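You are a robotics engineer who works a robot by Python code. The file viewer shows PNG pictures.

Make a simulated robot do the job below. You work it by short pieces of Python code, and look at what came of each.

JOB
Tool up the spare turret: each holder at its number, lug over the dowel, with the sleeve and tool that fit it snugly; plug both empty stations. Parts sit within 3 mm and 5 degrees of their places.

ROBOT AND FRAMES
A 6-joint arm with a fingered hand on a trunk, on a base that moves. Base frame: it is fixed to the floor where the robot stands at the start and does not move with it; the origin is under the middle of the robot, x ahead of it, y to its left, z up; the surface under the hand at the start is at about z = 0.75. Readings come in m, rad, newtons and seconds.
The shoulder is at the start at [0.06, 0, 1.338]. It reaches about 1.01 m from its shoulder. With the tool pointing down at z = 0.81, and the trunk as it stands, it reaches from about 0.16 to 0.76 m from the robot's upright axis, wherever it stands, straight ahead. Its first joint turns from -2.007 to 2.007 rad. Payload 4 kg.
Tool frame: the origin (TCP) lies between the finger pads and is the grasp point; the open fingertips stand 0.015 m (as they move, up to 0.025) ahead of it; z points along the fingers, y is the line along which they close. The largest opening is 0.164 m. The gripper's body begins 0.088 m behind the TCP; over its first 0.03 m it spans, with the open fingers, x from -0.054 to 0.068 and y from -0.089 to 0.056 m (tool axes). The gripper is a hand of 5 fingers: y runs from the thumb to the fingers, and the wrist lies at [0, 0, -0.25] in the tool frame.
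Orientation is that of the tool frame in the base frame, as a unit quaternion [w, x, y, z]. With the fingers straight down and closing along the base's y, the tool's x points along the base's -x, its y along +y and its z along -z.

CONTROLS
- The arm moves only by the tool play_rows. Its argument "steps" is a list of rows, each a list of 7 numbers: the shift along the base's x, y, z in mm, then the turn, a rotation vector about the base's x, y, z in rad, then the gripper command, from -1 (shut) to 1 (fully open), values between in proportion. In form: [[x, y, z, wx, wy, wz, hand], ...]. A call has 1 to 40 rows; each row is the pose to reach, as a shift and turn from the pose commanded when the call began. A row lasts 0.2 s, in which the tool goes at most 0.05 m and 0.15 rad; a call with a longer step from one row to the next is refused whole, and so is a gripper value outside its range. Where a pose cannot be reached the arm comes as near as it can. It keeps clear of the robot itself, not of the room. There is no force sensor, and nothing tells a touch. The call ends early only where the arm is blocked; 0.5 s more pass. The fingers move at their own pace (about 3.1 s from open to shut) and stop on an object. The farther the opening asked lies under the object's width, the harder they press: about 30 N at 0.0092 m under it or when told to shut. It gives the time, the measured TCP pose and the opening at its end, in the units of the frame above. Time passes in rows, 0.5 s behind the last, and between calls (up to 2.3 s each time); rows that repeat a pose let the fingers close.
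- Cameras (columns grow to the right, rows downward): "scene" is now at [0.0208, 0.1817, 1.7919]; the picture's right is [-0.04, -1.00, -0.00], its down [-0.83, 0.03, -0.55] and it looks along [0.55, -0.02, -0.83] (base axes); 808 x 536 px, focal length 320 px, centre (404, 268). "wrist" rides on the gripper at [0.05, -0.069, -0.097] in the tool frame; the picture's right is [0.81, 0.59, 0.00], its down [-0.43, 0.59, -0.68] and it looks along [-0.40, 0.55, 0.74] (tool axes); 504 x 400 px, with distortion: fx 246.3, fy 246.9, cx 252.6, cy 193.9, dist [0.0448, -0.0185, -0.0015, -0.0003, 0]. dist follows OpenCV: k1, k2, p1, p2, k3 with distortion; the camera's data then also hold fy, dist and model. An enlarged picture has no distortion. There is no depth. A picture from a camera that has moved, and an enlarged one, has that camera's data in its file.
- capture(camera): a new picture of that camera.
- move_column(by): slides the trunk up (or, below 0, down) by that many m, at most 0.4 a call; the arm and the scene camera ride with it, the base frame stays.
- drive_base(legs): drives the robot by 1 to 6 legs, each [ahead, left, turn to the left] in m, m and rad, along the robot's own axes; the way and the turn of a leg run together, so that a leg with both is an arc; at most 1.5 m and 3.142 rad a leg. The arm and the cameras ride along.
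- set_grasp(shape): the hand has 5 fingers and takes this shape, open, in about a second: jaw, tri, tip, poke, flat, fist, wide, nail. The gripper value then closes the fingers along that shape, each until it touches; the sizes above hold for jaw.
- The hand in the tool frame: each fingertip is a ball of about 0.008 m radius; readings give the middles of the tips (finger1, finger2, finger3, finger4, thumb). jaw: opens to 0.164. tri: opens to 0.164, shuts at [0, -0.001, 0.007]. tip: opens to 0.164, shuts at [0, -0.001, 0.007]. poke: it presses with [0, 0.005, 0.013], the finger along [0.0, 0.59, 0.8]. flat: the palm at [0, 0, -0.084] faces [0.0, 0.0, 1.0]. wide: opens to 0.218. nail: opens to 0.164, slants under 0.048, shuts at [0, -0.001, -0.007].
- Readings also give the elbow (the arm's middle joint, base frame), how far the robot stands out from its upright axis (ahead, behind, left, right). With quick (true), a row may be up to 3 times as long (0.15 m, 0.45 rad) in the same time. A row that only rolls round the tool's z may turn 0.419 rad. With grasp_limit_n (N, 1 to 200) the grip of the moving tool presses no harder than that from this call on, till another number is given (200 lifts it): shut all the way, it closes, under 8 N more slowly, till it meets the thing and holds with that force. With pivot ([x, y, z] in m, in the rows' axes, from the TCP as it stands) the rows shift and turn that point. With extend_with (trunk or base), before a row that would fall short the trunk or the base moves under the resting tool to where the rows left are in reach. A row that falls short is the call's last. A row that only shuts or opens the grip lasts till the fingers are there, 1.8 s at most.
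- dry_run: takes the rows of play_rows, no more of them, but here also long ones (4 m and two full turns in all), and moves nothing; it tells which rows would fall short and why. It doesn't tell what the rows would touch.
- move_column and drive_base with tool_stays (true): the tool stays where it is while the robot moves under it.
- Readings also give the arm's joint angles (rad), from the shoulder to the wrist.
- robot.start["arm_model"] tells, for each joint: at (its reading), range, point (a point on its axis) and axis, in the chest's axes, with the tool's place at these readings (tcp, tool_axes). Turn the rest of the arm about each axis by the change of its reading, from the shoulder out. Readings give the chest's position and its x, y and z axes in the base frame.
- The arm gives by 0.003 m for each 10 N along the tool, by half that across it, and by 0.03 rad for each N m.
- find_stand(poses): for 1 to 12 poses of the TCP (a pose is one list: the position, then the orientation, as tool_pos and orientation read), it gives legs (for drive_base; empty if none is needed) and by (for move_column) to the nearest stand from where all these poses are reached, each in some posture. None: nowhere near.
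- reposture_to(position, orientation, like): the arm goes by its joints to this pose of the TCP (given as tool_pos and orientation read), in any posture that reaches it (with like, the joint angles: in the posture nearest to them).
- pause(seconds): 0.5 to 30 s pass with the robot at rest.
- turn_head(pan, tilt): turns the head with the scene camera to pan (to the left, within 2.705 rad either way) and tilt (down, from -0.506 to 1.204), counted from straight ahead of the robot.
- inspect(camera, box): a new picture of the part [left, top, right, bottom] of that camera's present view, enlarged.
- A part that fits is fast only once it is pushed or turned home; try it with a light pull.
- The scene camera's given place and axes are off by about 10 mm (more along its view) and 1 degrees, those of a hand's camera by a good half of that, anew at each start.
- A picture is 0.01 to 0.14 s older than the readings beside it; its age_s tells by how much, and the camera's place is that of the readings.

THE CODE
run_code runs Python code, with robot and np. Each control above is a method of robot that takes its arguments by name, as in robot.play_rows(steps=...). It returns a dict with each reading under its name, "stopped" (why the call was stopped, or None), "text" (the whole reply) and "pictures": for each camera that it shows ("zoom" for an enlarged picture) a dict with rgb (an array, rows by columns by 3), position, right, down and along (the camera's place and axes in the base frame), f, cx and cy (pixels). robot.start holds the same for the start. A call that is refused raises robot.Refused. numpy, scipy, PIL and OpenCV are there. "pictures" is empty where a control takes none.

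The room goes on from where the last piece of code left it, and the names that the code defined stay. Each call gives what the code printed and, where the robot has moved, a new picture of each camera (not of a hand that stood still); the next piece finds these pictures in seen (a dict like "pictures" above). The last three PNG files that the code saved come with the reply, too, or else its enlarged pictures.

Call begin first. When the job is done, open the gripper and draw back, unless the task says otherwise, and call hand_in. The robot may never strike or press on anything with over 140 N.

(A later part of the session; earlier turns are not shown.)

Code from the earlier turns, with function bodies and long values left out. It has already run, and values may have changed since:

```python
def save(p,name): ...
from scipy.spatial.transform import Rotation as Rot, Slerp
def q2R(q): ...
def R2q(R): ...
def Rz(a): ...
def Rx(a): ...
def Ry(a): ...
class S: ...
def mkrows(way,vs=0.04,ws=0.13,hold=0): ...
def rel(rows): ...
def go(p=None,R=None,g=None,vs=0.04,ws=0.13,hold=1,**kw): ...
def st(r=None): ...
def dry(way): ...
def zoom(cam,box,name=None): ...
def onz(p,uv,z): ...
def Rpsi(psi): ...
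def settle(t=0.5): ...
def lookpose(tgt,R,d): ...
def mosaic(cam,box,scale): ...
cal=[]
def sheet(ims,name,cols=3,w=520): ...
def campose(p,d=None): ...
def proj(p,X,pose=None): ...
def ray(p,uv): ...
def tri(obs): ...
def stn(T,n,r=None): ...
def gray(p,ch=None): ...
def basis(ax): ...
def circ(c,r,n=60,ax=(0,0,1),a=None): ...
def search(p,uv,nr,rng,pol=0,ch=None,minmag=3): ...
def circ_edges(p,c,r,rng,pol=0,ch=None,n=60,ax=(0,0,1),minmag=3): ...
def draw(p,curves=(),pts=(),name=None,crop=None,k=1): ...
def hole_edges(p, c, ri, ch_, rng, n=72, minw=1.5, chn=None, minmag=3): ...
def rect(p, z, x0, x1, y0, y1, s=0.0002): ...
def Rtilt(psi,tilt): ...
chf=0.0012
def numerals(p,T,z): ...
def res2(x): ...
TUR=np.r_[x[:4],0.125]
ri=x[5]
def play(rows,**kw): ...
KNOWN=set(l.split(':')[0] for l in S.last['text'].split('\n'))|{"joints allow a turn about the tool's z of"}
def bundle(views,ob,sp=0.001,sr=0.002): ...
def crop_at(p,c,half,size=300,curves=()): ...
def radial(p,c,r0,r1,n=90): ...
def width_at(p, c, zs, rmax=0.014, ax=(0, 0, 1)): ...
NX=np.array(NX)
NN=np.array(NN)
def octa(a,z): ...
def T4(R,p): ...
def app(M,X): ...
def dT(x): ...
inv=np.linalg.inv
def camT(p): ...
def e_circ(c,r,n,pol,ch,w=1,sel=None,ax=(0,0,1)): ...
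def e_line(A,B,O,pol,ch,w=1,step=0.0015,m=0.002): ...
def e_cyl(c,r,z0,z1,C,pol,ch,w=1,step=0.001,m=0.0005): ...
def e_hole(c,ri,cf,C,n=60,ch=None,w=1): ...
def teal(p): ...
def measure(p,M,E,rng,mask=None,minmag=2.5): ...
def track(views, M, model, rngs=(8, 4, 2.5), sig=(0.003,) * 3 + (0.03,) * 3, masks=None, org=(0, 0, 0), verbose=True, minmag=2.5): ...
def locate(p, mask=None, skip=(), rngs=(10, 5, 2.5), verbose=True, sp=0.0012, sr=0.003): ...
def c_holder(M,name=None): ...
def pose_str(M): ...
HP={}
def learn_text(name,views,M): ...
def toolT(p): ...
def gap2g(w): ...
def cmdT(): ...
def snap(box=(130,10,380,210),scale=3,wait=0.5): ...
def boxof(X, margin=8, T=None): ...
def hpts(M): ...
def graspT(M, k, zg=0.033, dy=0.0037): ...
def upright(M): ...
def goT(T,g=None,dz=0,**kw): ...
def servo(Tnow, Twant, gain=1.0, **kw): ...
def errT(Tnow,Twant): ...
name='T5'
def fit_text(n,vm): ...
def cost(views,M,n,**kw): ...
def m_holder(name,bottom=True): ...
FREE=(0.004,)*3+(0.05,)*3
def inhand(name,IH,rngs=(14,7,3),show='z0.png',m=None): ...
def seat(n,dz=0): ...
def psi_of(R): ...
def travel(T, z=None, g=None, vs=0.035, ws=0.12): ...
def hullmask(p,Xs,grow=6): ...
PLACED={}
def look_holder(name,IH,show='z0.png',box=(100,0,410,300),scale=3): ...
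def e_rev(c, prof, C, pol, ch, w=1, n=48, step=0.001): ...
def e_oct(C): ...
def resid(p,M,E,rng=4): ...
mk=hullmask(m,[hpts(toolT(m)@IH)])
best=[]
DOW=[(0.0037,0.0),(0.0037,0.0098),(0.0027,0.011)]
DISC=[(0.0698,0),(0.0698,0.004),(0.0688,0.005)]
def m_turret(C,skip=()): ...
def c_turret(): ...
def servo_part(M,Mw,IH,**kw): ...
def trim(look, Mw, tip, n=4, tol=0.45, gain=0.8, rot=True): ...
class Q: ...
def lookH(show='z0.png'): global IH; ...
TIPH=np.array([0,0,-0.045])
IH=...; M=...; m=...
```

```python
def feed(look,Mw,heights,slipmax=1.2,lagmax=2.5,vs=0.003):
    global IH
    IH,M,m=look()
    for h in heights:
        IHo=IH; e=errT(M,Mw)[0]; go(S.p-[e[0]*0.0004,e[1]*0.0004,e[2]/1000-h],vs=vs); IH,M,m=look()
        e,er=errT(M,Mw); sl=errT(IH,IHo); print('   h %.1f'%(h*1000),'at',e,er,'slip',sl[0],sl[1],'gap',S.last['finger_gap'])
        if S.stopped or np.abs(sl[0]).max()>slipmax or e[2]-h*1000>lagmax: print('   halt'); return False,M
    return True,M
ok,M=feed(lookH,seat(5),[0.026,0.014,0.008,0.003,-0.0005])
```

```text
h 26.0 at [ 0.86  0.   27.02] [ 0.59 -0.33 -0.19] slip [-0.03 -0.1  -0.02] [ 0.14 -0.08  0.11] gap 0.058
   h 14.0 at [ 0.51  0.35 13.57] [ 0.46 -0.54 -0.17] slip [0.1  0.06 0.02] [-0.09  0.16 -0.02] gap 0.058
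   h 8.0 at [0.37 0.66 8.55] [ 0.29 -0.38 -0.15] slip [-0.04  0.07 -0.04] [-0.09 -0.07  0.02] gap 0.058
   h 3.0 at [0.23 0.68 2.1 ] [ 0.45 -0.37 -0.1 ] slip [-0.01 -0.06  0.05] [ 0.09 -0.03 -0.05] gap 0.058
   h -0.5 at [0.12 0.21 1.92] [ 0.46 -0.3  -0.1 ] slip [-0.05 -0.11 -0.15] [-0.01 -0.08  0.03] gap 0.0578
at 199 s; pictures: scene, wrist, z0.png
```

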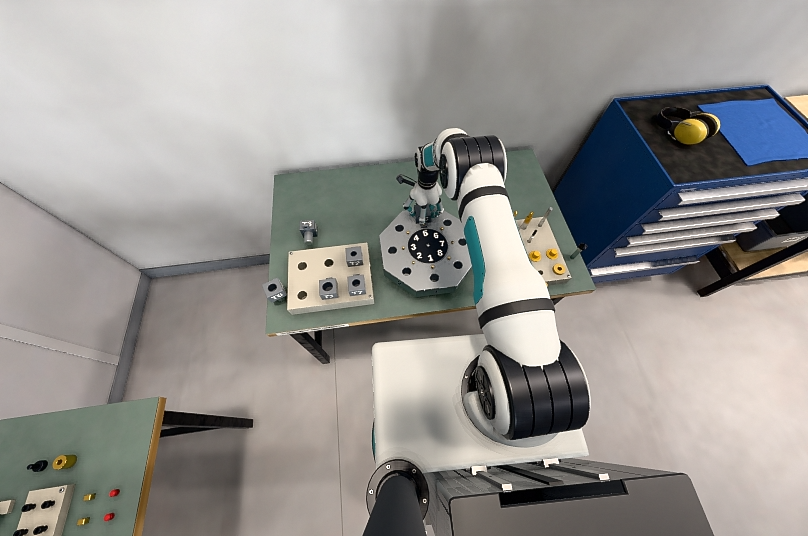

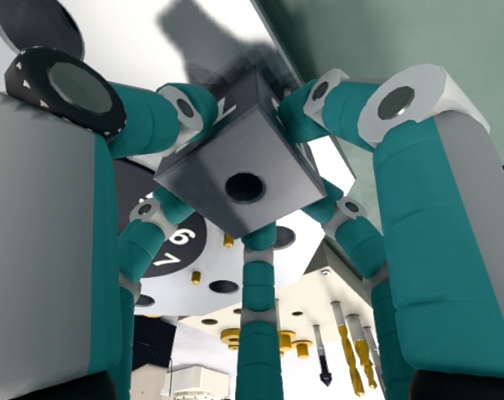

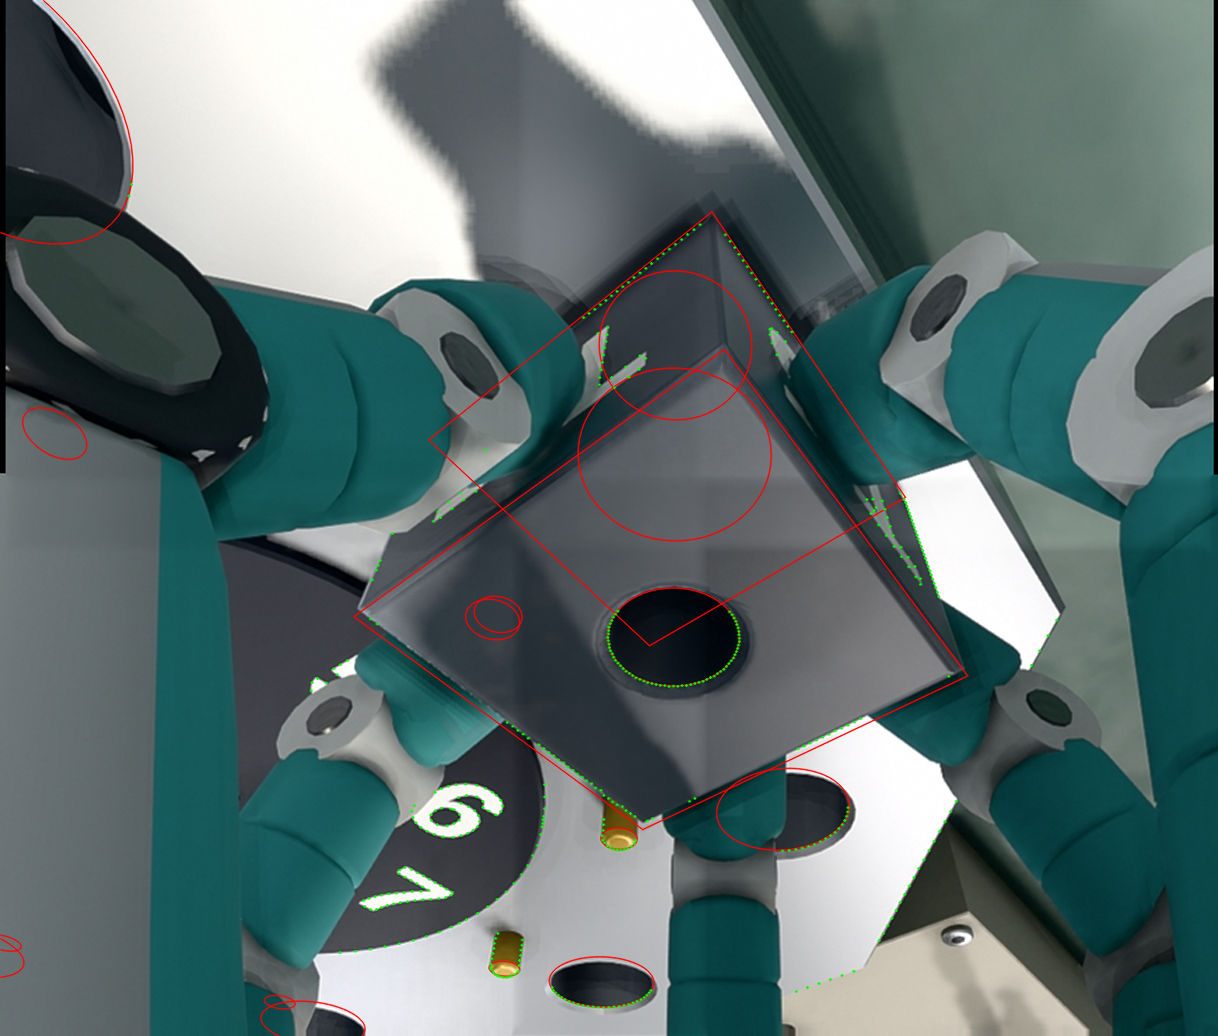

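```python
for i in range(2):
    IHo=IH; go(S.p-[0,0,0.0025],vs=0.002); IH,M,m=lookH(); st(); print(errT(M,seat(5)),'slip',errT(IH,IHo))
go(S.p+[0,0,0.0065],vs=0.003); IH,M,m=lookH(); st(); print(errT(M,seat(5)),'slip',errT(IH,IHo))
go(g=gap2g(0.074),hold=2); print(S.last['fingertips'])
IH,M,m=lookH(); st(); print(errT(M,seat(5)))
go(S.p+[0,0,0.045],vs=0.012); IH=inv(cmdT())@M
IH,M,m=lookH(); st(); print(errT(M,seat(5)))
```

```text
t 200.6 pos [0.7227, 0.0359, 0.8584] err mm [ 2.0337 -0.0637  5.6992] rot deg [ 0.3026 -0.0126 -0.2352] gap 0.0581 q [-0.056, 1.354, 0.0, 1.026, -0.01, 0.757, 1.574]
(array([0.06, 0.12, 1.82]), array([ 0.46, -0.28, -0.12])) slip (array([-0.06,  0.03, -0.31]), array([-0.05,  0.02,  0.03]))
t 201.8 pos [0.7227, 0.0359, 0.8583] err mm [ 2.0337 -0.0637  8.0992] rot deg [ 0.4171 -0.009  -0.235 ] gap 0.0582 q [-0.056, 1.354, 0.0, 1.026, -0.01, 0.756, 1.574]
(array([0.16, 0.23, 1.96]), array([ 0.46, -0.27, -0.14])) slip (array([-0.02,  0.02, -0.16]), array([-0.04, -0.1 ,  0.02]))
t 203.2 pos [0.7226, 0.0358, 0.8587] err mm [ 1.9337 -0.1637  1.9992] rot deg [ 0.3026 -0.0126 -0.2352] gap 0.0582 q [-0.056, 1.346, 0.0, 1.04, -0.012, 0.75, 1.578]
(array([0.12, 0.23, 1.88]), array([ 0.48, -0.31, -0.1 ])) slip (array([ 0.12, -0.04,  0.29]), array([ 0.09, -0.02, -0.06]))
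[[0.0426, -0.0147, 0.006], [0.026, 0.036, 0.0059], [-0.026, 0.0357, 0.0056], [-0.0428, -0.0134, 0.0066], [-0.0002, -0.0454, 0.007]]
t 205.7 pos [0.7228, 0.0351, 0.8578] err mm [ 2.1337 -0.8637  1.0992] rot deg [ 0.4135  0.1054 -0.2358] gap 0.0745 q [-0.056, 1.353, 0.0, 1.03, -0.01, 0.756, 1.574]
(array([-0.09,  0.05,  1.71]), array([ 0.43, -0.13, -0.25]))
t 207.6 pos [0.7213, 0.0352, 0.9021] err mm [ 0.6337 -0.7637  0.3992] rot deg [ 0.4135  0.1054 -0.2358] gap 0.0745 q [-0.056, 1.243, 0.0, 1.117, -0.01, 0.777, 1.574]
(array([-0.25, -0.29,  1.13]), array([ 0.38, -0.33, -0.06]))
at 208 s; pictures: scene, wrist, z0.png
```

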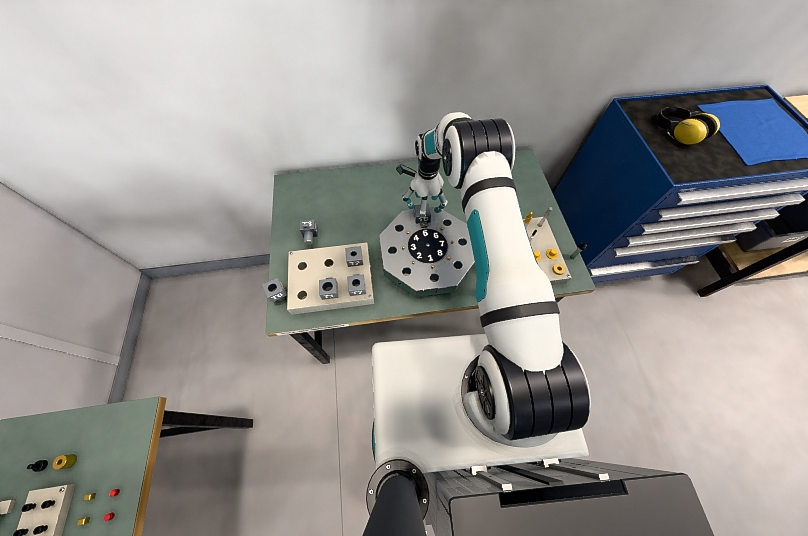

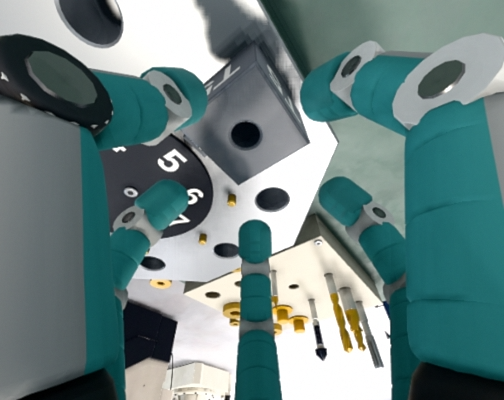

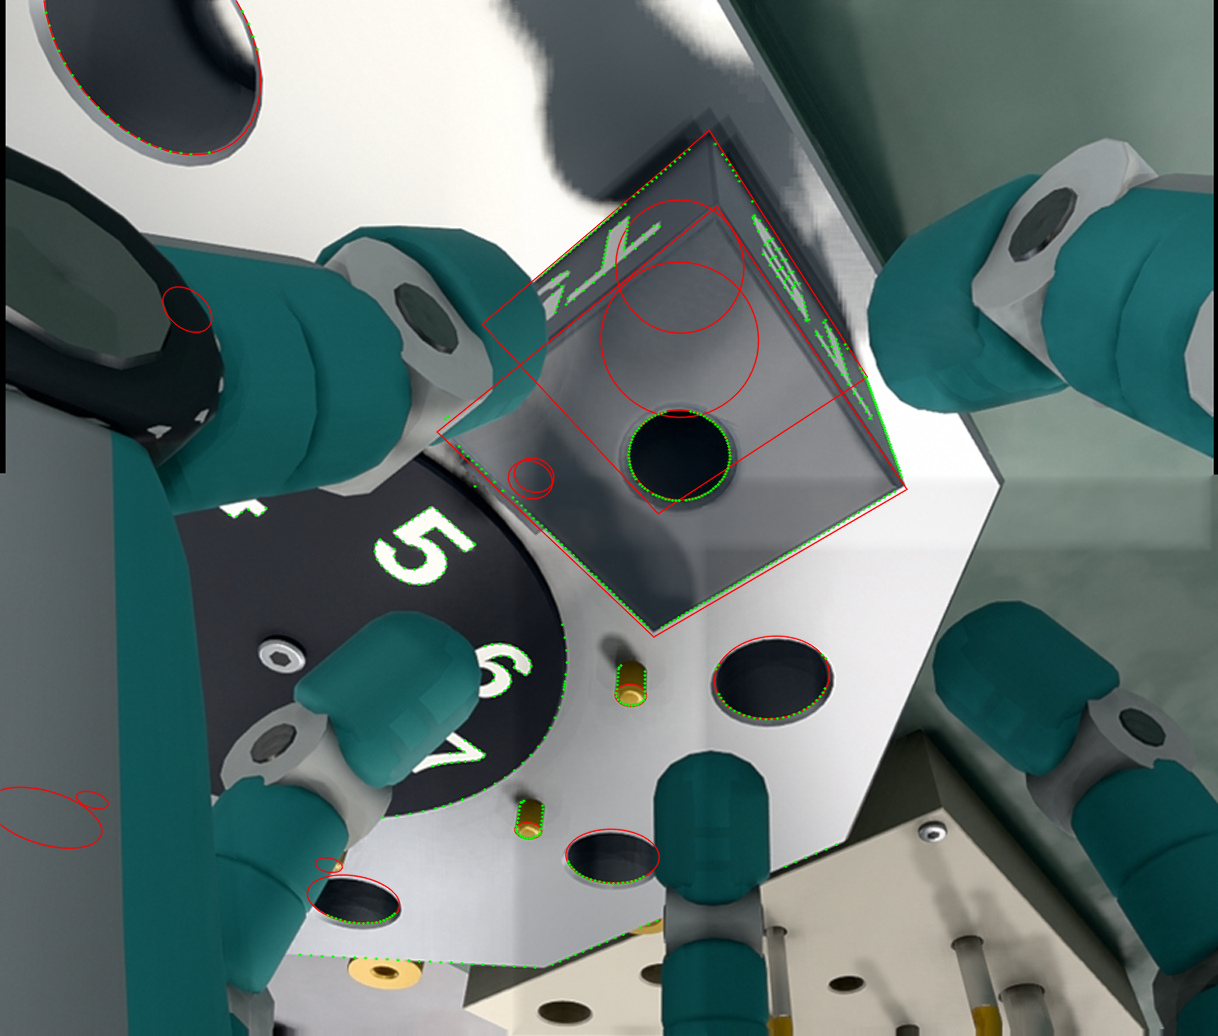

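```python
PLACED['T5']=M.copy()
travel(T4(Rpsi(-45),[0.58,0.0,0.93]),z=0.94,g=1); go([0.58,0.0,0.90])
m=snap((150,100,380,300),3); locate(m,hullmask(m,[hpts(M)]),skip=[5])
M=track(m,seat(5,0.001),m_holder('T5'),(8,4,3),sig=FREE,org=(0,0,0.03)); print(errT(M,seat(5)))
z=snap(boxof(np.r_[hpts(seat(5)),[stn(TUR,5,0.07)]]),6,0); save(z,'z0.png')
```

```text
fit n 533 inl 519 med 0.22 d [ 0.37 -0.63 -0.2 ] [-0.01 -0.13 -0.03] sd [0.18 0.24 0.22] [0.06 0.06 0.05]
  fit n 375 inl 361 med 0.14 d [ 0.37  0.08 -0.01] [-0.59 -0.02  0.05] sd [0.44 0.14 0.28] [0.25 0.23 0.21]
(array([-0.4 ,  0.2 ,  0.99]), array([0.59, 0.05, 0.05]))
at 214 s; pictures: scene, wrist, z0.png
```

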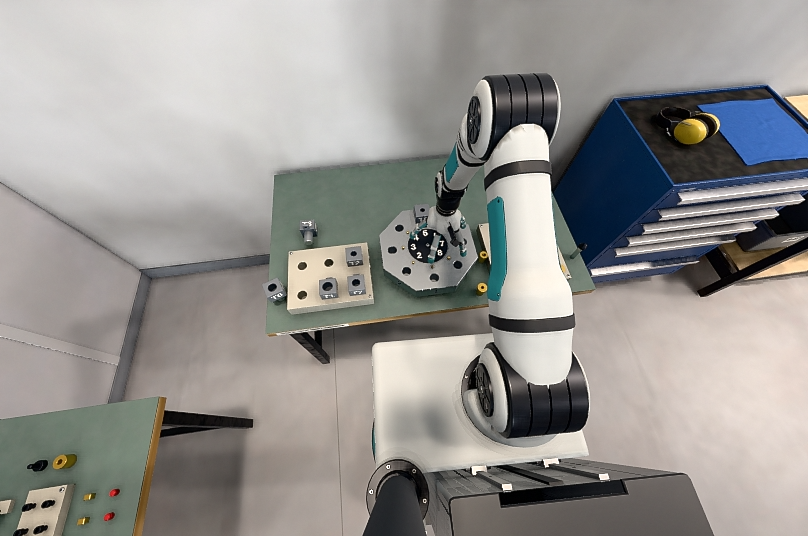

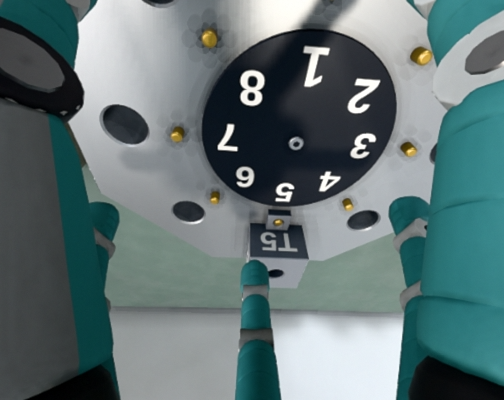

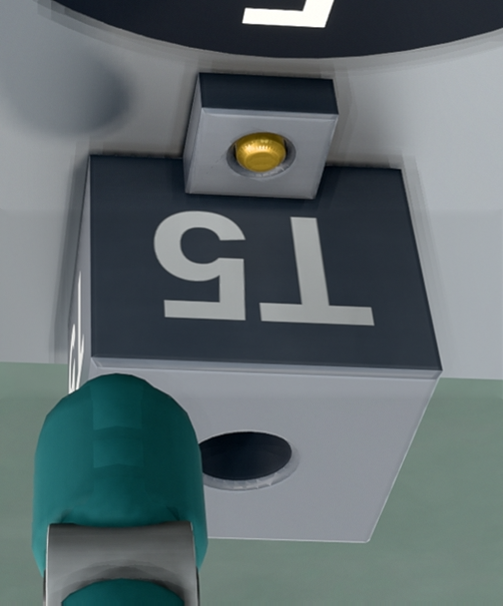

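```python
UP=(0.002,)*3+(0.003,0.003,0.02)
def approach_holder(name,M,k,zg=0.033,dy=0.0037,w=0.076,ztr=0.95):
    G=graspT(upright(M),k,zg,dy); travel(G,z=ztr,g=gap2g(w))
    if S.stopped: return
    goT(G,dz=0.045,vs=0.025)
    if S.stopped: return
    for dz in (0.045,0.0):
        m=snap(boxof(hpts(M),12),2.5); M=track(m,M,m_holder(name),(18,9,4,3),sig=UP); G=graspT(upright(M),k,zg,dy)
        print(' ',pose_str(M),'hand err',errT(toolT(m),G))
        if S.inl.sum()<200: print('weak fit'); draw(m,c_holder(M,name),S.ms[0][1][S.inl],'z0.png',k=1.5); return
        if dz:
            servo(toolT(m),T4(G[:3,:3],G[:3,3]+[0,0,dz])); go(S.p-[0,0,dz],vs=0.01)
    draw(m,c_holder(M,name),S.ms[0][1][S.inl],'z0.png',k=1.5)
    if np.abs(errT(toolT(m),G)[0]).max()>0.9: servo(toolT(m),G,0.8); return inv(G)@M
    return inv(toolT(m))@M
name='T6'; G=graspT(upright(HP[name]),0); dry([(G[:3,3]+[0,0,0.12],G[:3,:3]),(G[:3,3],G[:3,:3])])
IH=approach_holder(name,HP[name],0); st()
```

```text
every row is in reach
fingertips at the last pose, as now bent (base frame): [[0.418, 0.626, 0.819], [0.523, 0.639, 0.819], [0.567, 0.542, 0.819], [0.489, 0.471, 0.82], [0.397, 0.523, 0.82]]
  fit n 418 inl 379 med 0.38 d [ 0.69 -1.25  1.13] [0.16 0.22 0.13] sd [0.09 0.07 0.17] [0.12 0.12 0.14]
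  p [476.08 557.96 793.61] tilt(x,y) [ 0.27 -0.03] yaw 25.00 hand err (array([-0.06,  1.39, 45.02]), array([-0.24,  0.14, -0.11]))
  fit n 472 inl 454 med 0.24 d [-0.78  0.18 -0.27] [ 0.03  0.02 -0.17] sd [0.07 0.05 0.08] [0.1  0.1  0.09]
  p [475.3  557.79 793.35] tilt(x,y) [ 0.31 -0.05] yaw 24.83 hand err (array([-0.64,  0.39,  0.13]), array([-0.24,  0.18,  0.07]))
t 222.8 pos [0.4769, 0.5591, 0.8269] err mm [-1.451   0.1343  1.4405] rot deg [-0.3725  0.3592 -0.2242] gap 0.0757 q [-0.929, 1.581, 0.0, 0.644, 0.003, 0.918, 0.492]
at 223 s; pictures: scene, wrist, z0.png
```

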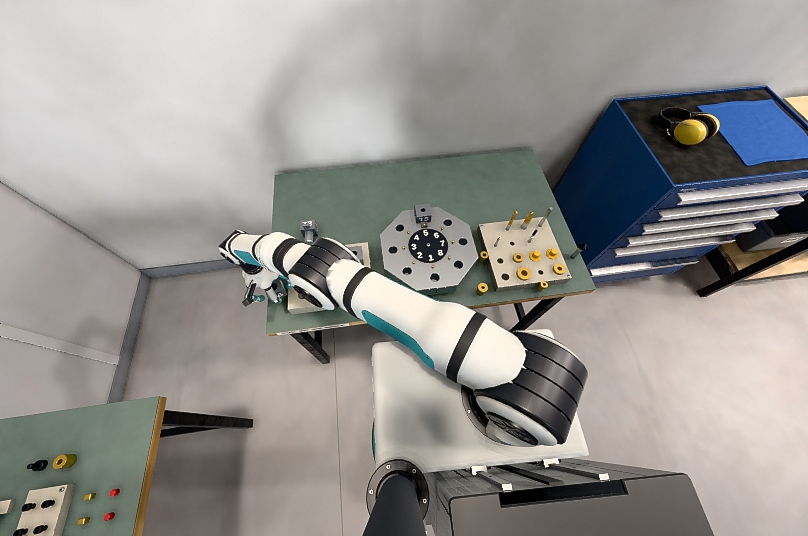

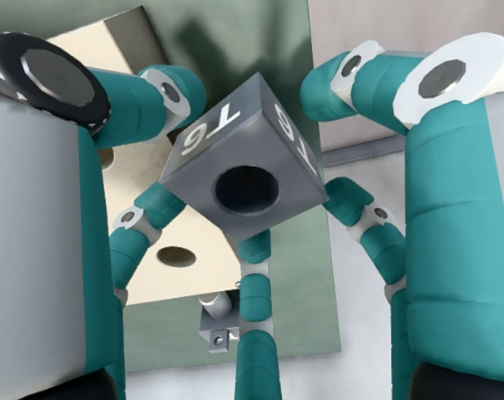

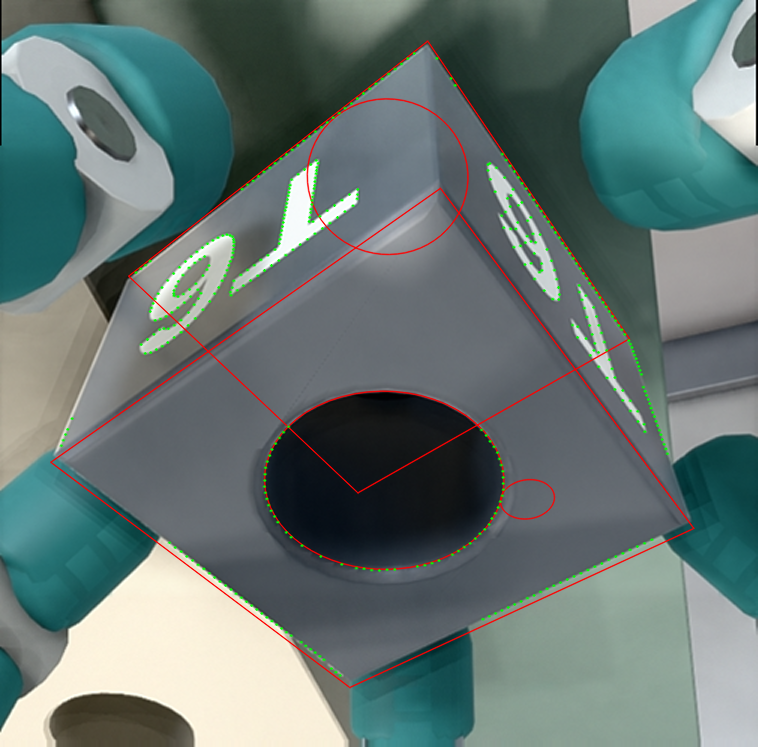

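```python
def grab_lift(name,IH,ztr=0.95,F=30):
    IH0=IH; go(g=-1,hold=2,grasp_limit_n=F); print('gap',S.last['finger_gap'])
    with Q(): IH,m=inhand(name,IH,(20,10,5,3),show=None)
    print(' closed',errT(IH,IH0),S.inl.sum())
    go(S.p+[0,0,0.012],vs=0.004); go(S.p+[0,0,0.04],vs=0.008); go([S.p[0],S.p[1],ztr],vs=0.02)
    with Q(): IH,m=inhand(name,IH,(20,10,5,3))
    print(' lifted',errT(IH,IH0),S.inl.sum(),S.last['finger_gap']); return IH
SEATZ=0.0015
def bring(n,ztr=0.95):
    global IH
    Tt=seat(n,0.075)@inv(IH); travel(Tt,z=ztr)
    if S.stopped: return
    goT(Tt,vs=0.015); IH,M,m=lookH(None); print(errT(M,seat(n,0.075)))
    servo_part(M,seat(n,0.052),IH,vs=0.008)
    return trim(lookH,seat(n,0.052),TIPH,gain=0.6,tol=0.55)
IH=grab_lift(name,IH)
if S.last['finger_gap']>0.05: bring(6); st()
```

```text
gap 0.0558
 closed (array([ 0.27, -0.88, -1.04]), array([-0.65,  0.42, -0.39])) 227
 lifted (array([ 0.35, -1.93, -0.7 ]), array([-0.58,  0.49, -0.18])) 228 0.0558
(array([ 2.49, -0.18, -0.92]), array([-0.24, -0.45,  0.54]))
   >> tip err [-0.17 -0.    0.69] rot [-0.21 -0.17  0.14]
t 239.5 pos [0.6829, -0.0442, 0.9102] err mm [-0.4401 -0.7094  0.5704] rot deg [-0.3295 -0.2994 -0.0662] gap 0.0566 q [0.073, 1.126, 0.0, 1.34, 0.007, 0.656, -2.482]
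at 240 s; pictures: scene, wrist, z0.png
```

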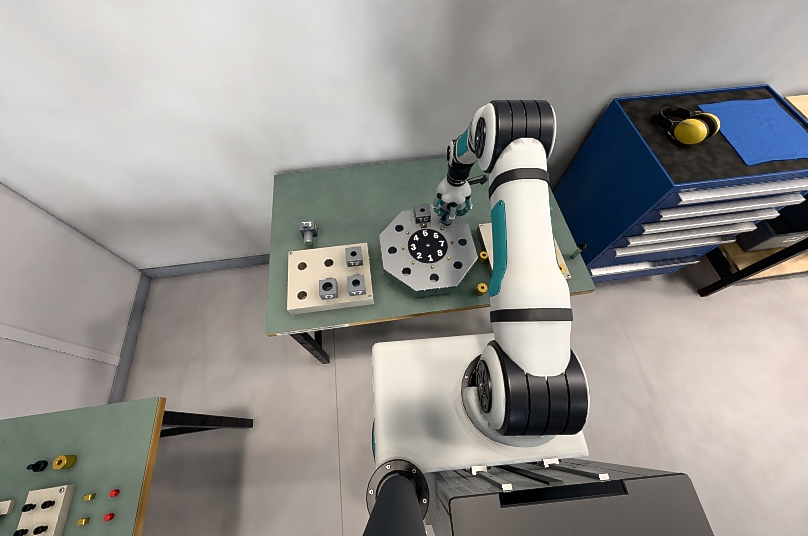

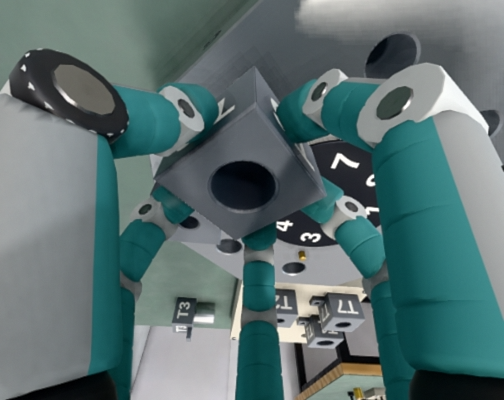

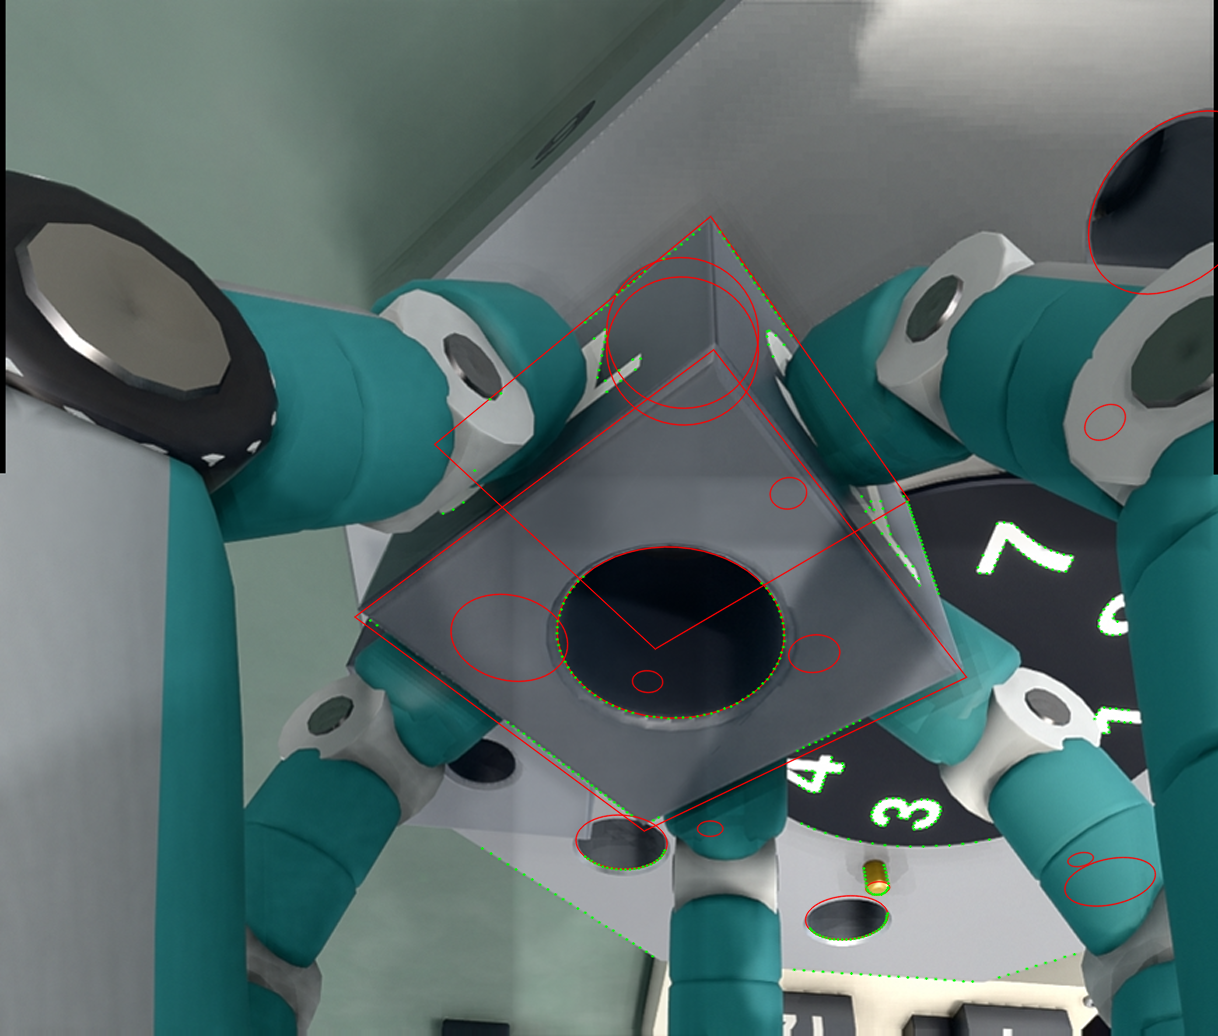

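```python
def finish_holder(n,w=0.070):
    global IH
    ok,M=feed(lookH,seat(n,SEATZ),[0.041,0.033,0.013,0.006,0.0])
    if not ok: return False
    go(S.p-[0,0,0.005],vs=0.002,hold=2); IH,M,m=lookH(None); print(' pressed',errT(M,seat(n,SEATZ)))
    go(S.p+[0,0,0.0045],vs=0.003); go(g=gap2g(w),hold=2)
    go(S.p+[0,0,0.045],vs=0.012); IH=inv(cmdT())@M
    IH,M,m=lookH(); print(' released',errT(M,seat(n,SEATZ))); PLACED['T%d'%n]=M.copy(); return True
finish_holder(6)
```

```text
h 41.0 at [ 0.01  0.25 42.09] [-0.13 -0.11  0.15] slip [-0.02  0.11  0.05] [-0.14 -0.01 -0.04] gap 0.0566
   h 33.0 at [-0.01  0.4  32.97] [-0.15  0.28 -0.01] slip [ 0.12 -0.09 -0.02] [0.14 0.27 0.14] gap 0.0566
   h 13.0 at [ 0.13  0.05 12.71] [-0.47 -0.13 -0.27] slip [ 0.04 -0.53 -0.24] [ 0.56 -0.09  0.22] gap 0.0566
   h 6.0 at [ 0.17 -0.36  5.66] [ 0.27 -0.05 -0.3 ] slip [-0.16  0.23 -0.03] [-0.41 -0.28  0.06] gap 0.0566
   h 0.0 at [-0.27 -0.51  0.47] [-0.04  0.26 -0.4 ] slip [ 0.28  0.02 -0.06] [-0.11  0.42  0.08] gap 0.0566
 pressed (array([-0.01, -0.31, -0.03]), array([-0.44,  0.05, -0.18]))
 released (array([-0.13, -0.  , -0.5 ]), array([-0.6 , -0.06, -0.4 ]))
at 254 s; pictures: scene, wrist, z0.png
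```

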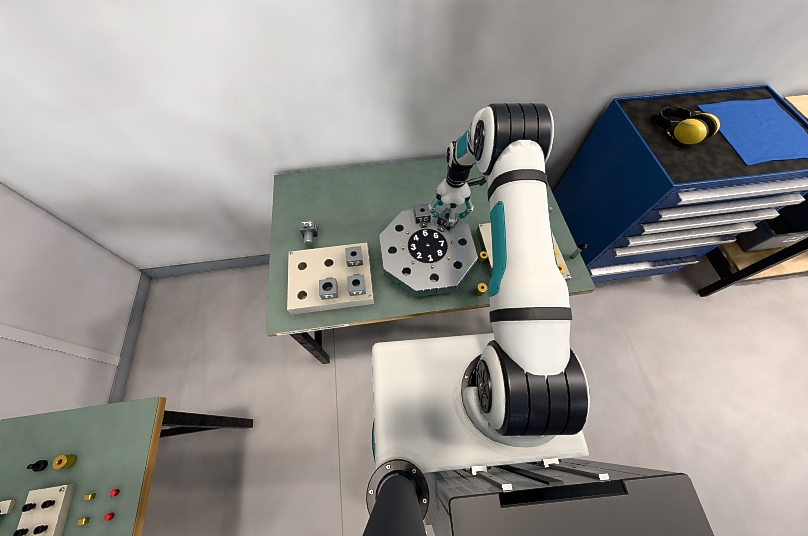

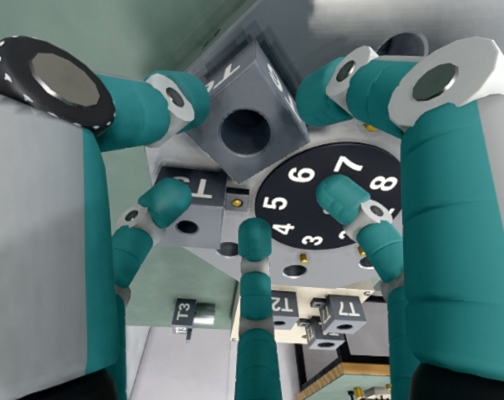

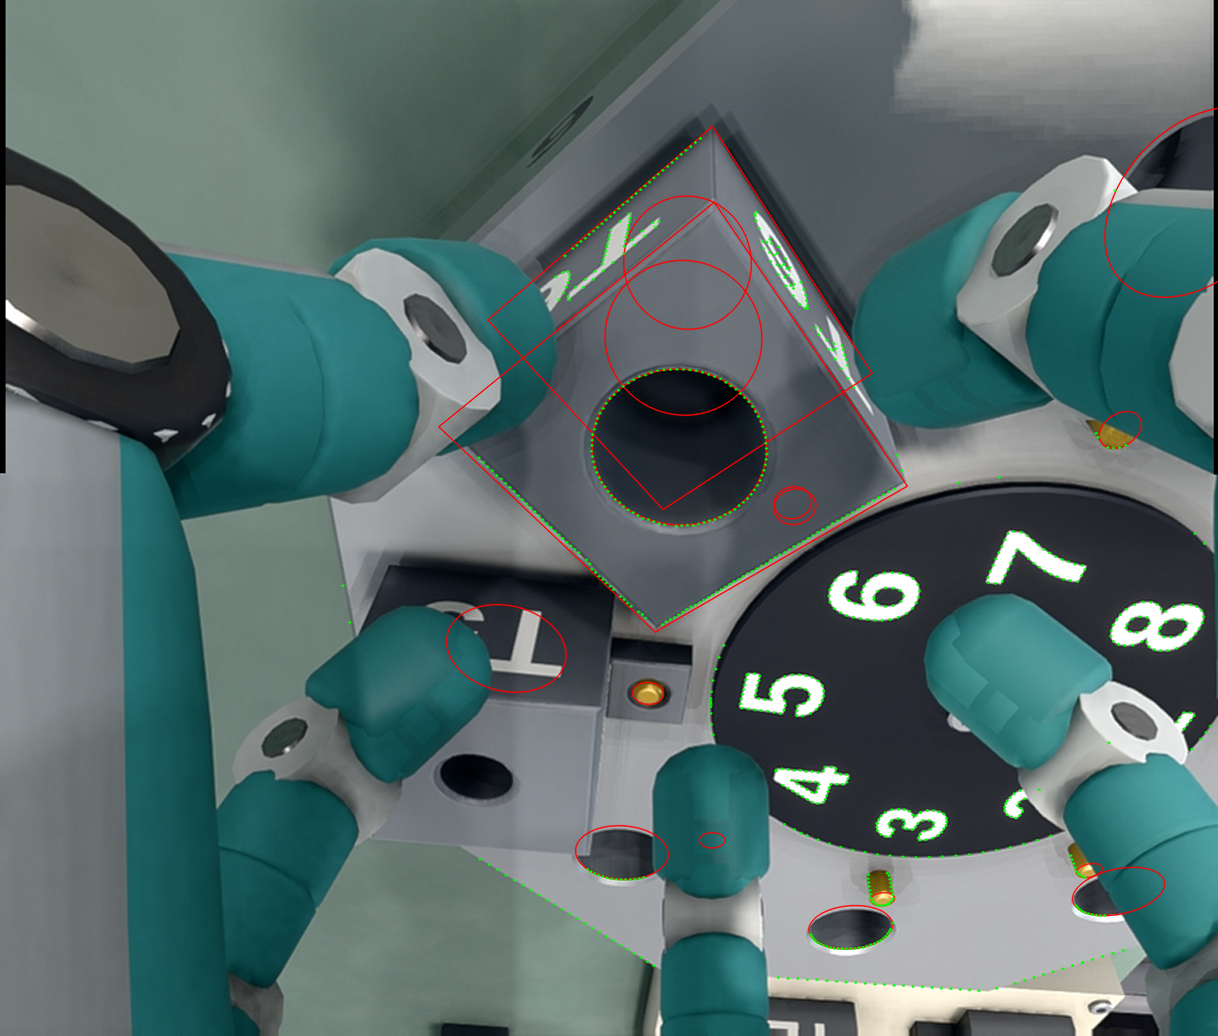

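```python
name='T7'; IH=approach_holder(name,HP[name],0,w=0.074)
if IH is not None and not S.stopped:
    IH=grab_lift(name,IH)
    if S.last['finger_gap']>0.05: bring(7); st()
```

```text
fit n 393 inl 366 med 0.31 d [ 1.33 -0.37  0.09] [0.   0.14 0.31] sd [0.1  0.09 0.16] [0.12 0.13 0.16]
  p [468.12 287.32 799.35] tilt(x,y) [ 0.15 -0.01] yaw 3.38 hand err (array([-0.62,  1.39, 46.87]), array([-0.32,  0.17, -0.57]))
  fit n 398 inl 378 med 0.23 d [-1.91 -0.05  0.89] [ 0.06  0.13 -0.15] sd [0.07 0.05 0.08] [0.09 0.11 0.1 ]
  p [466.21 287.16 800.24] tilt(x,y) [ 0.28 -0.06] yaw 3.23 hand err (array([ 0.55, -0.04, -1.21]), array([0.17, 0.32, 0.2 ]))
gap 0.0559
 closed (array([ 0.08, -0.84, -1.29]), array([-0.36,  0.18,  0.04])) 232
 lifted (array([-0.08, -2.16, -0.57]), array([-0.15,  0.1 ,  0.02])) 222 0.0571
(array([ 1.01, -0.44, -0.15]), array([-0.68,  0.02, -0.08]))
   >> tip err [ 0.31 -0.76  1.15] rot [-0.21  0.06 -0.17]
   >> tip err [ 0.29 -0.39  0.86] rot [-0.24  0.09 -0.36]
t 280.2 pos [0.6033, -0.0825, 0.9103] err mm [ 1.1573 -0.3438  1.9347] rot deg [-0.4624 -0.1336 -0.3799] gap 0.0571 q [0.155, 0.995, 0.0, 1.646, 0.019, 0.496, -1.798]
at 280 s; pictures: scene, wrist, z0.png
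```

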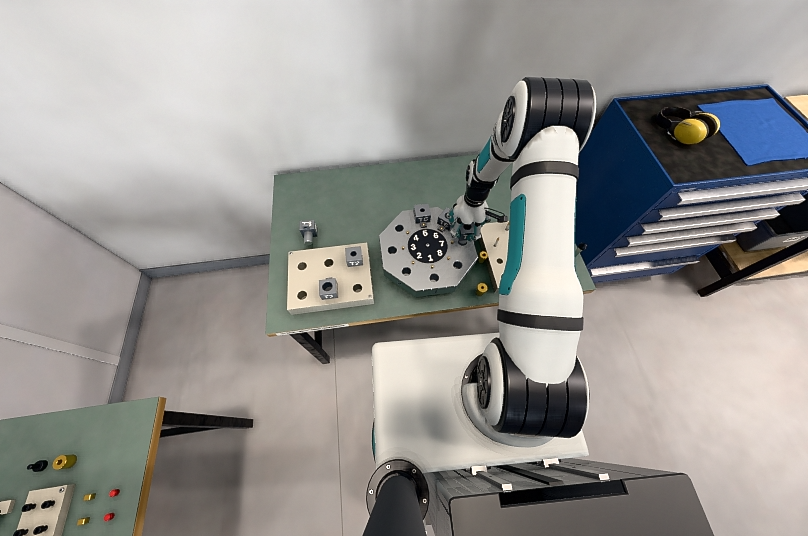

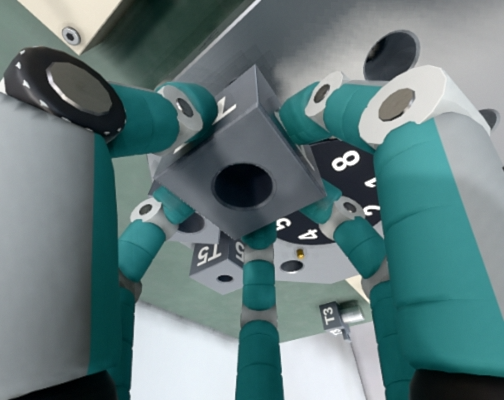

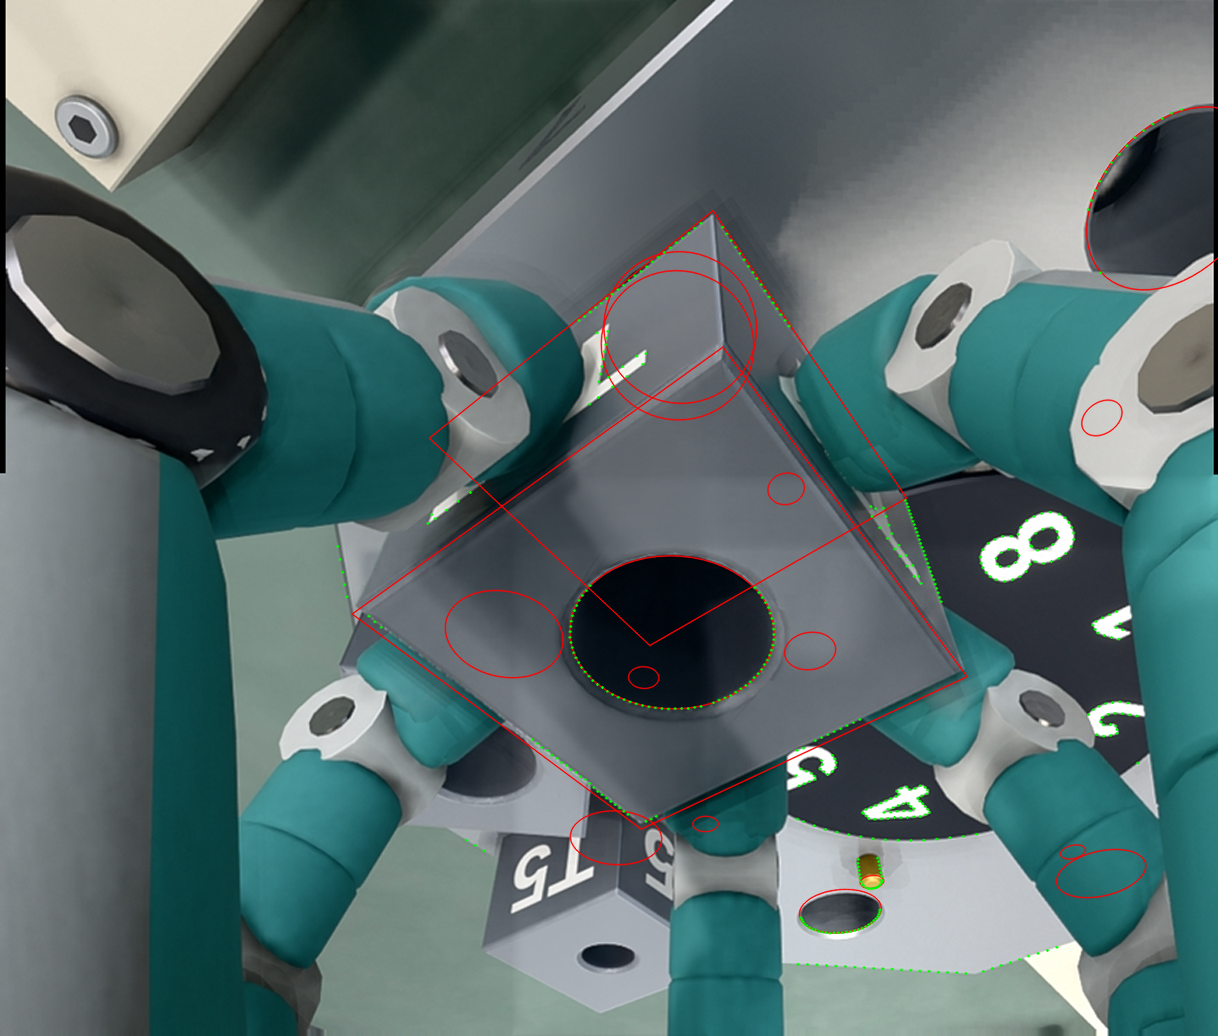

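```python
finish_holder(7)
go([S.p[0],S.p[1],0.97])
P3=[0.738,0.472,0.795]
print(robot.find_stand(poses=[P3+R2q(Rpsi(-178)),[0.738,0.472,0.95]+R2q(Rpsi(-178))])['text'])
```

```text
h 41.0 at [-0.65  0.63 41.25] [-0.28  0.18 -0.35] slip [-0.01  0.    0.08] [ 0.06  0.07 -0.06] gap 0.0571
   h 33.0 at [-0.12 -0.28 32.61] [-0.37  0.05 -0.75] slip [-0.07 -0.14 -0.07] [ 0.08 -0.15  0.38] gap 0.0571
   h 13.0 at [ 0.02 -0.4  12.77] [ 0.05  0.05 -0.8 ] slip [-0.    0.19  0.02] [-0.13 -0.04  0.01] gap 0.0574
   h 6.0 at [-0.09 -0.76  6.68] [-0.05  0.08 -0.77] slip [ 0.01 -0.02 -0.  ] [ 0.07 -0.01  0.01] gap 0.0574
   h 0.0 at [ 0.03 -0.23  0.02] [-0.37  0.13 -0.66] slip [ 0.02 -0.1   0.01] [ 0.24  0.15 -0.13] gap 0.0574
 pressed (array([ 0.04, -0.29,  0.07]), array([-0.44,  0.17, -0.68]))
 released (array([ 0.29, -0.17, -0.09]), array([-0.52,  0.15, -0.88]))
legs: [[0.225, 0.225, 0.0]]
by: 0.0
at 295 s; pictures: scene, wrist, z0.png
```

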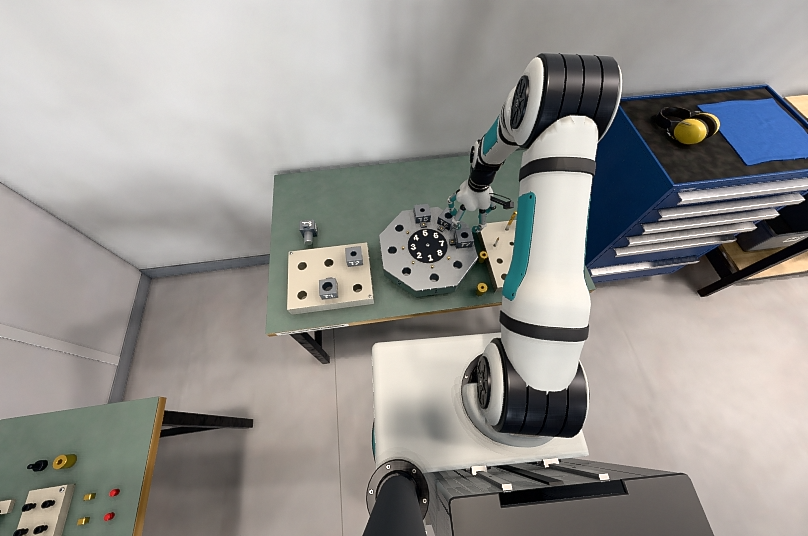

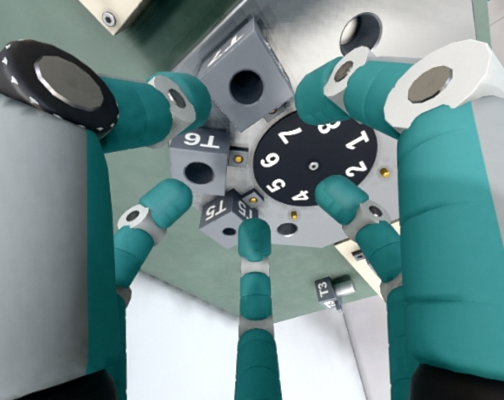

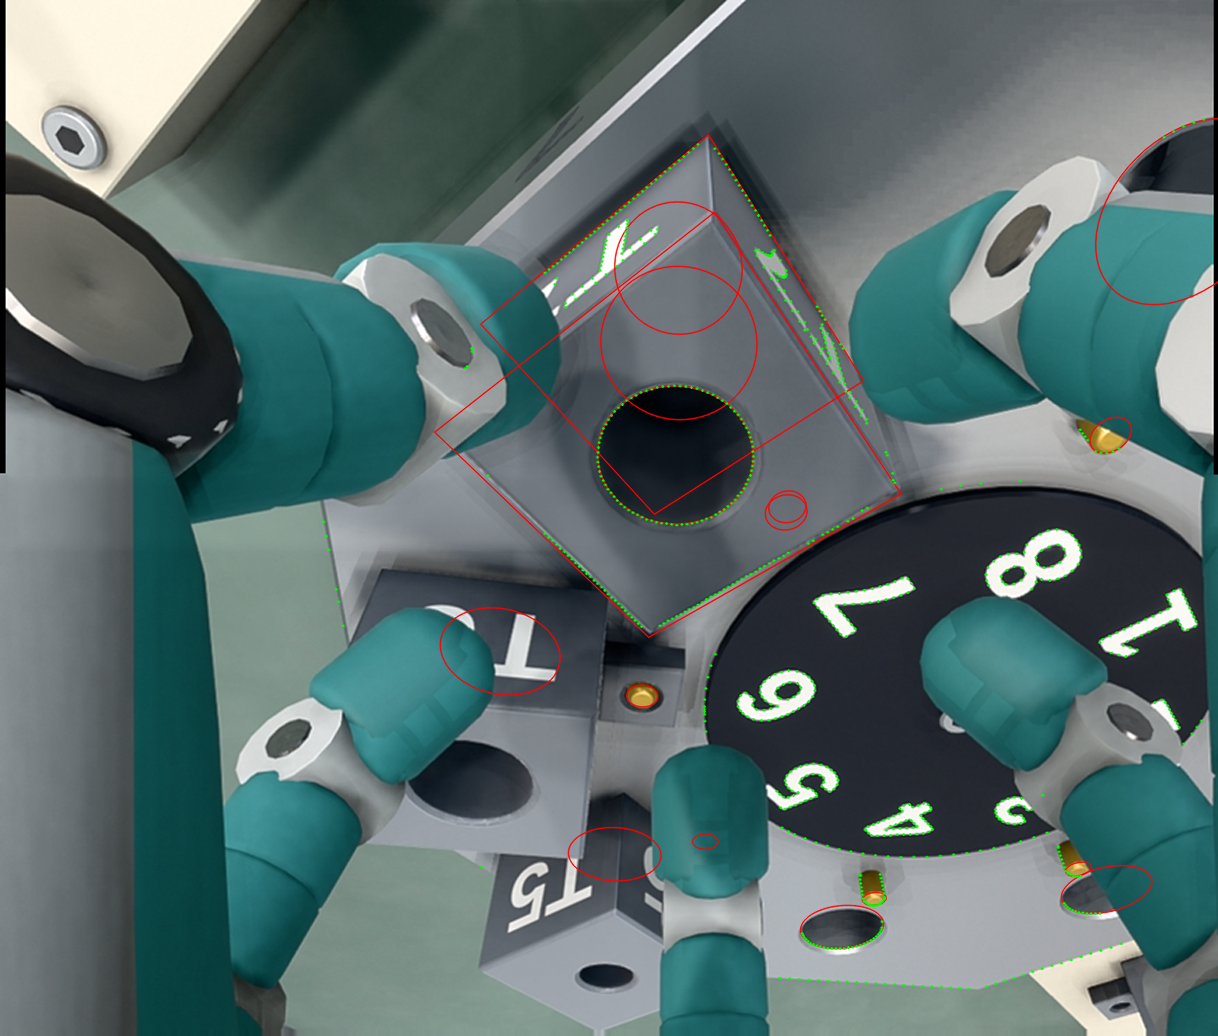

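```python
S.W=np.eye(4)
_mos=mosaic
def mosaic(cam,box,scale):
    m=_mos(cam,box,scale); W=S.W
    m['position']=app(W,np.array(m['position']))
    for k in('right','down','along'): m[k]=W[:3,:3]@np.array(m[k])
    return m
def readT(r=None):
    r=r or S.last; return S.W@T4(q2R(r['orientation']),r['tool_pos'])
def rel(rows):
    Wt=S.W[:3,:3].T
    return [[float(v) for v in list(Wt@(p-S.p)*1000)+list(Wt@Rot.from_matrix(R@S.R.T).as_rotvec())+[g]] for p,R,g in rows]
def st(r=None):
    r=r or S.last; e=errT(readT(r),cmdT()); print('t',r['t'],'cmd',S.p,'read-cmd',e[0],e[1],'gap',r['finger_gap'],'q',r['joint angles'])
def resync(): T=readT(); S.p=T[:3,3].copy(); S.R=T[:3,:3].copy()
def play(rows,**kw):
    r=None; S.stopped=False
    while rows:
        ch=rows[:40]; rows=rows[40:]
        r=robot.play_rows(steps=rel(ch),**kw); S.last=r
        extra=[l for l in r['text'].split('\n') if l.split(':')[0] not in KNOWN]
        if extra: print('NOTE',extra)
        if r['stopped'] or any('short' in l for l in extra):
            print('STOPPED',r['stopped']); r=settle(0.5); resync(); S.g=ch[-1][2]; S.stopped=True
            return r
        S.p,S.R,S.g=ch[-1][0].copy(),ch[-1][1].copy(),ch[-1][2]
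    return r
go([0.50,-0.05,0.99],Rpsi(-60),1)
r=robot.drive_base(legs=[[0.03,0.30,0]]); S.last=r; print(r['text']); settle(1); resync()
go([0.48,0.05,0.97]); 
m=snap((100,0,410,300),2.5); st()
draw(m,c_turret(),name='z0.png',k=1.5)
```

```text
t: 300.2
tool_pos: [0.5318, 0.251, 0.991]
orientation: [-0.001, 0.499, 0.867, -0.003]
finger_gap: 0.1634
shape: jaw
fingertips: [[0.0862, -0.0277, 0.0061], [0.0524, 0.0725, 0.0065], [-0.0529, 0.0739, 0.0073], [-0.0863, -0.0285, 0.0056], [-0.0003, -0.0908, 0.007]]
joint angles: [0.108, 0.648, 0.0, 2.077, -0.012, 0.421, -0.62]
elbow: [0.3347, 0.2732, 1.5957]
trunk travel left (down, up): [-0.866, 0.124]
robot x, y, heading: [0.0316, 0.2998, 0.002]
stands out: [0.601, 0.319, 0.308, 0.308]
chest position: [0.0318, 0.2984, 1.3372]
chest axes: [[1.0, 0.0039, -0.0016], [-0.0039, 1.0, -0.001], [0.0016, 0.001, 1.0]]
head pan, tilt: [-0.098, 1.101]
t 303.6 cmd [0.48 0.05 0.97] read-cmd [-1.6  1.  -0.6] [ 0.06  0.1  -0.  ] gap 0.1634 q [0.567, 0.728, 0.0, 2.005, -0.014, 0.41, -1.075]
at 304 s; pictures: scene, wrist, z0.png
```

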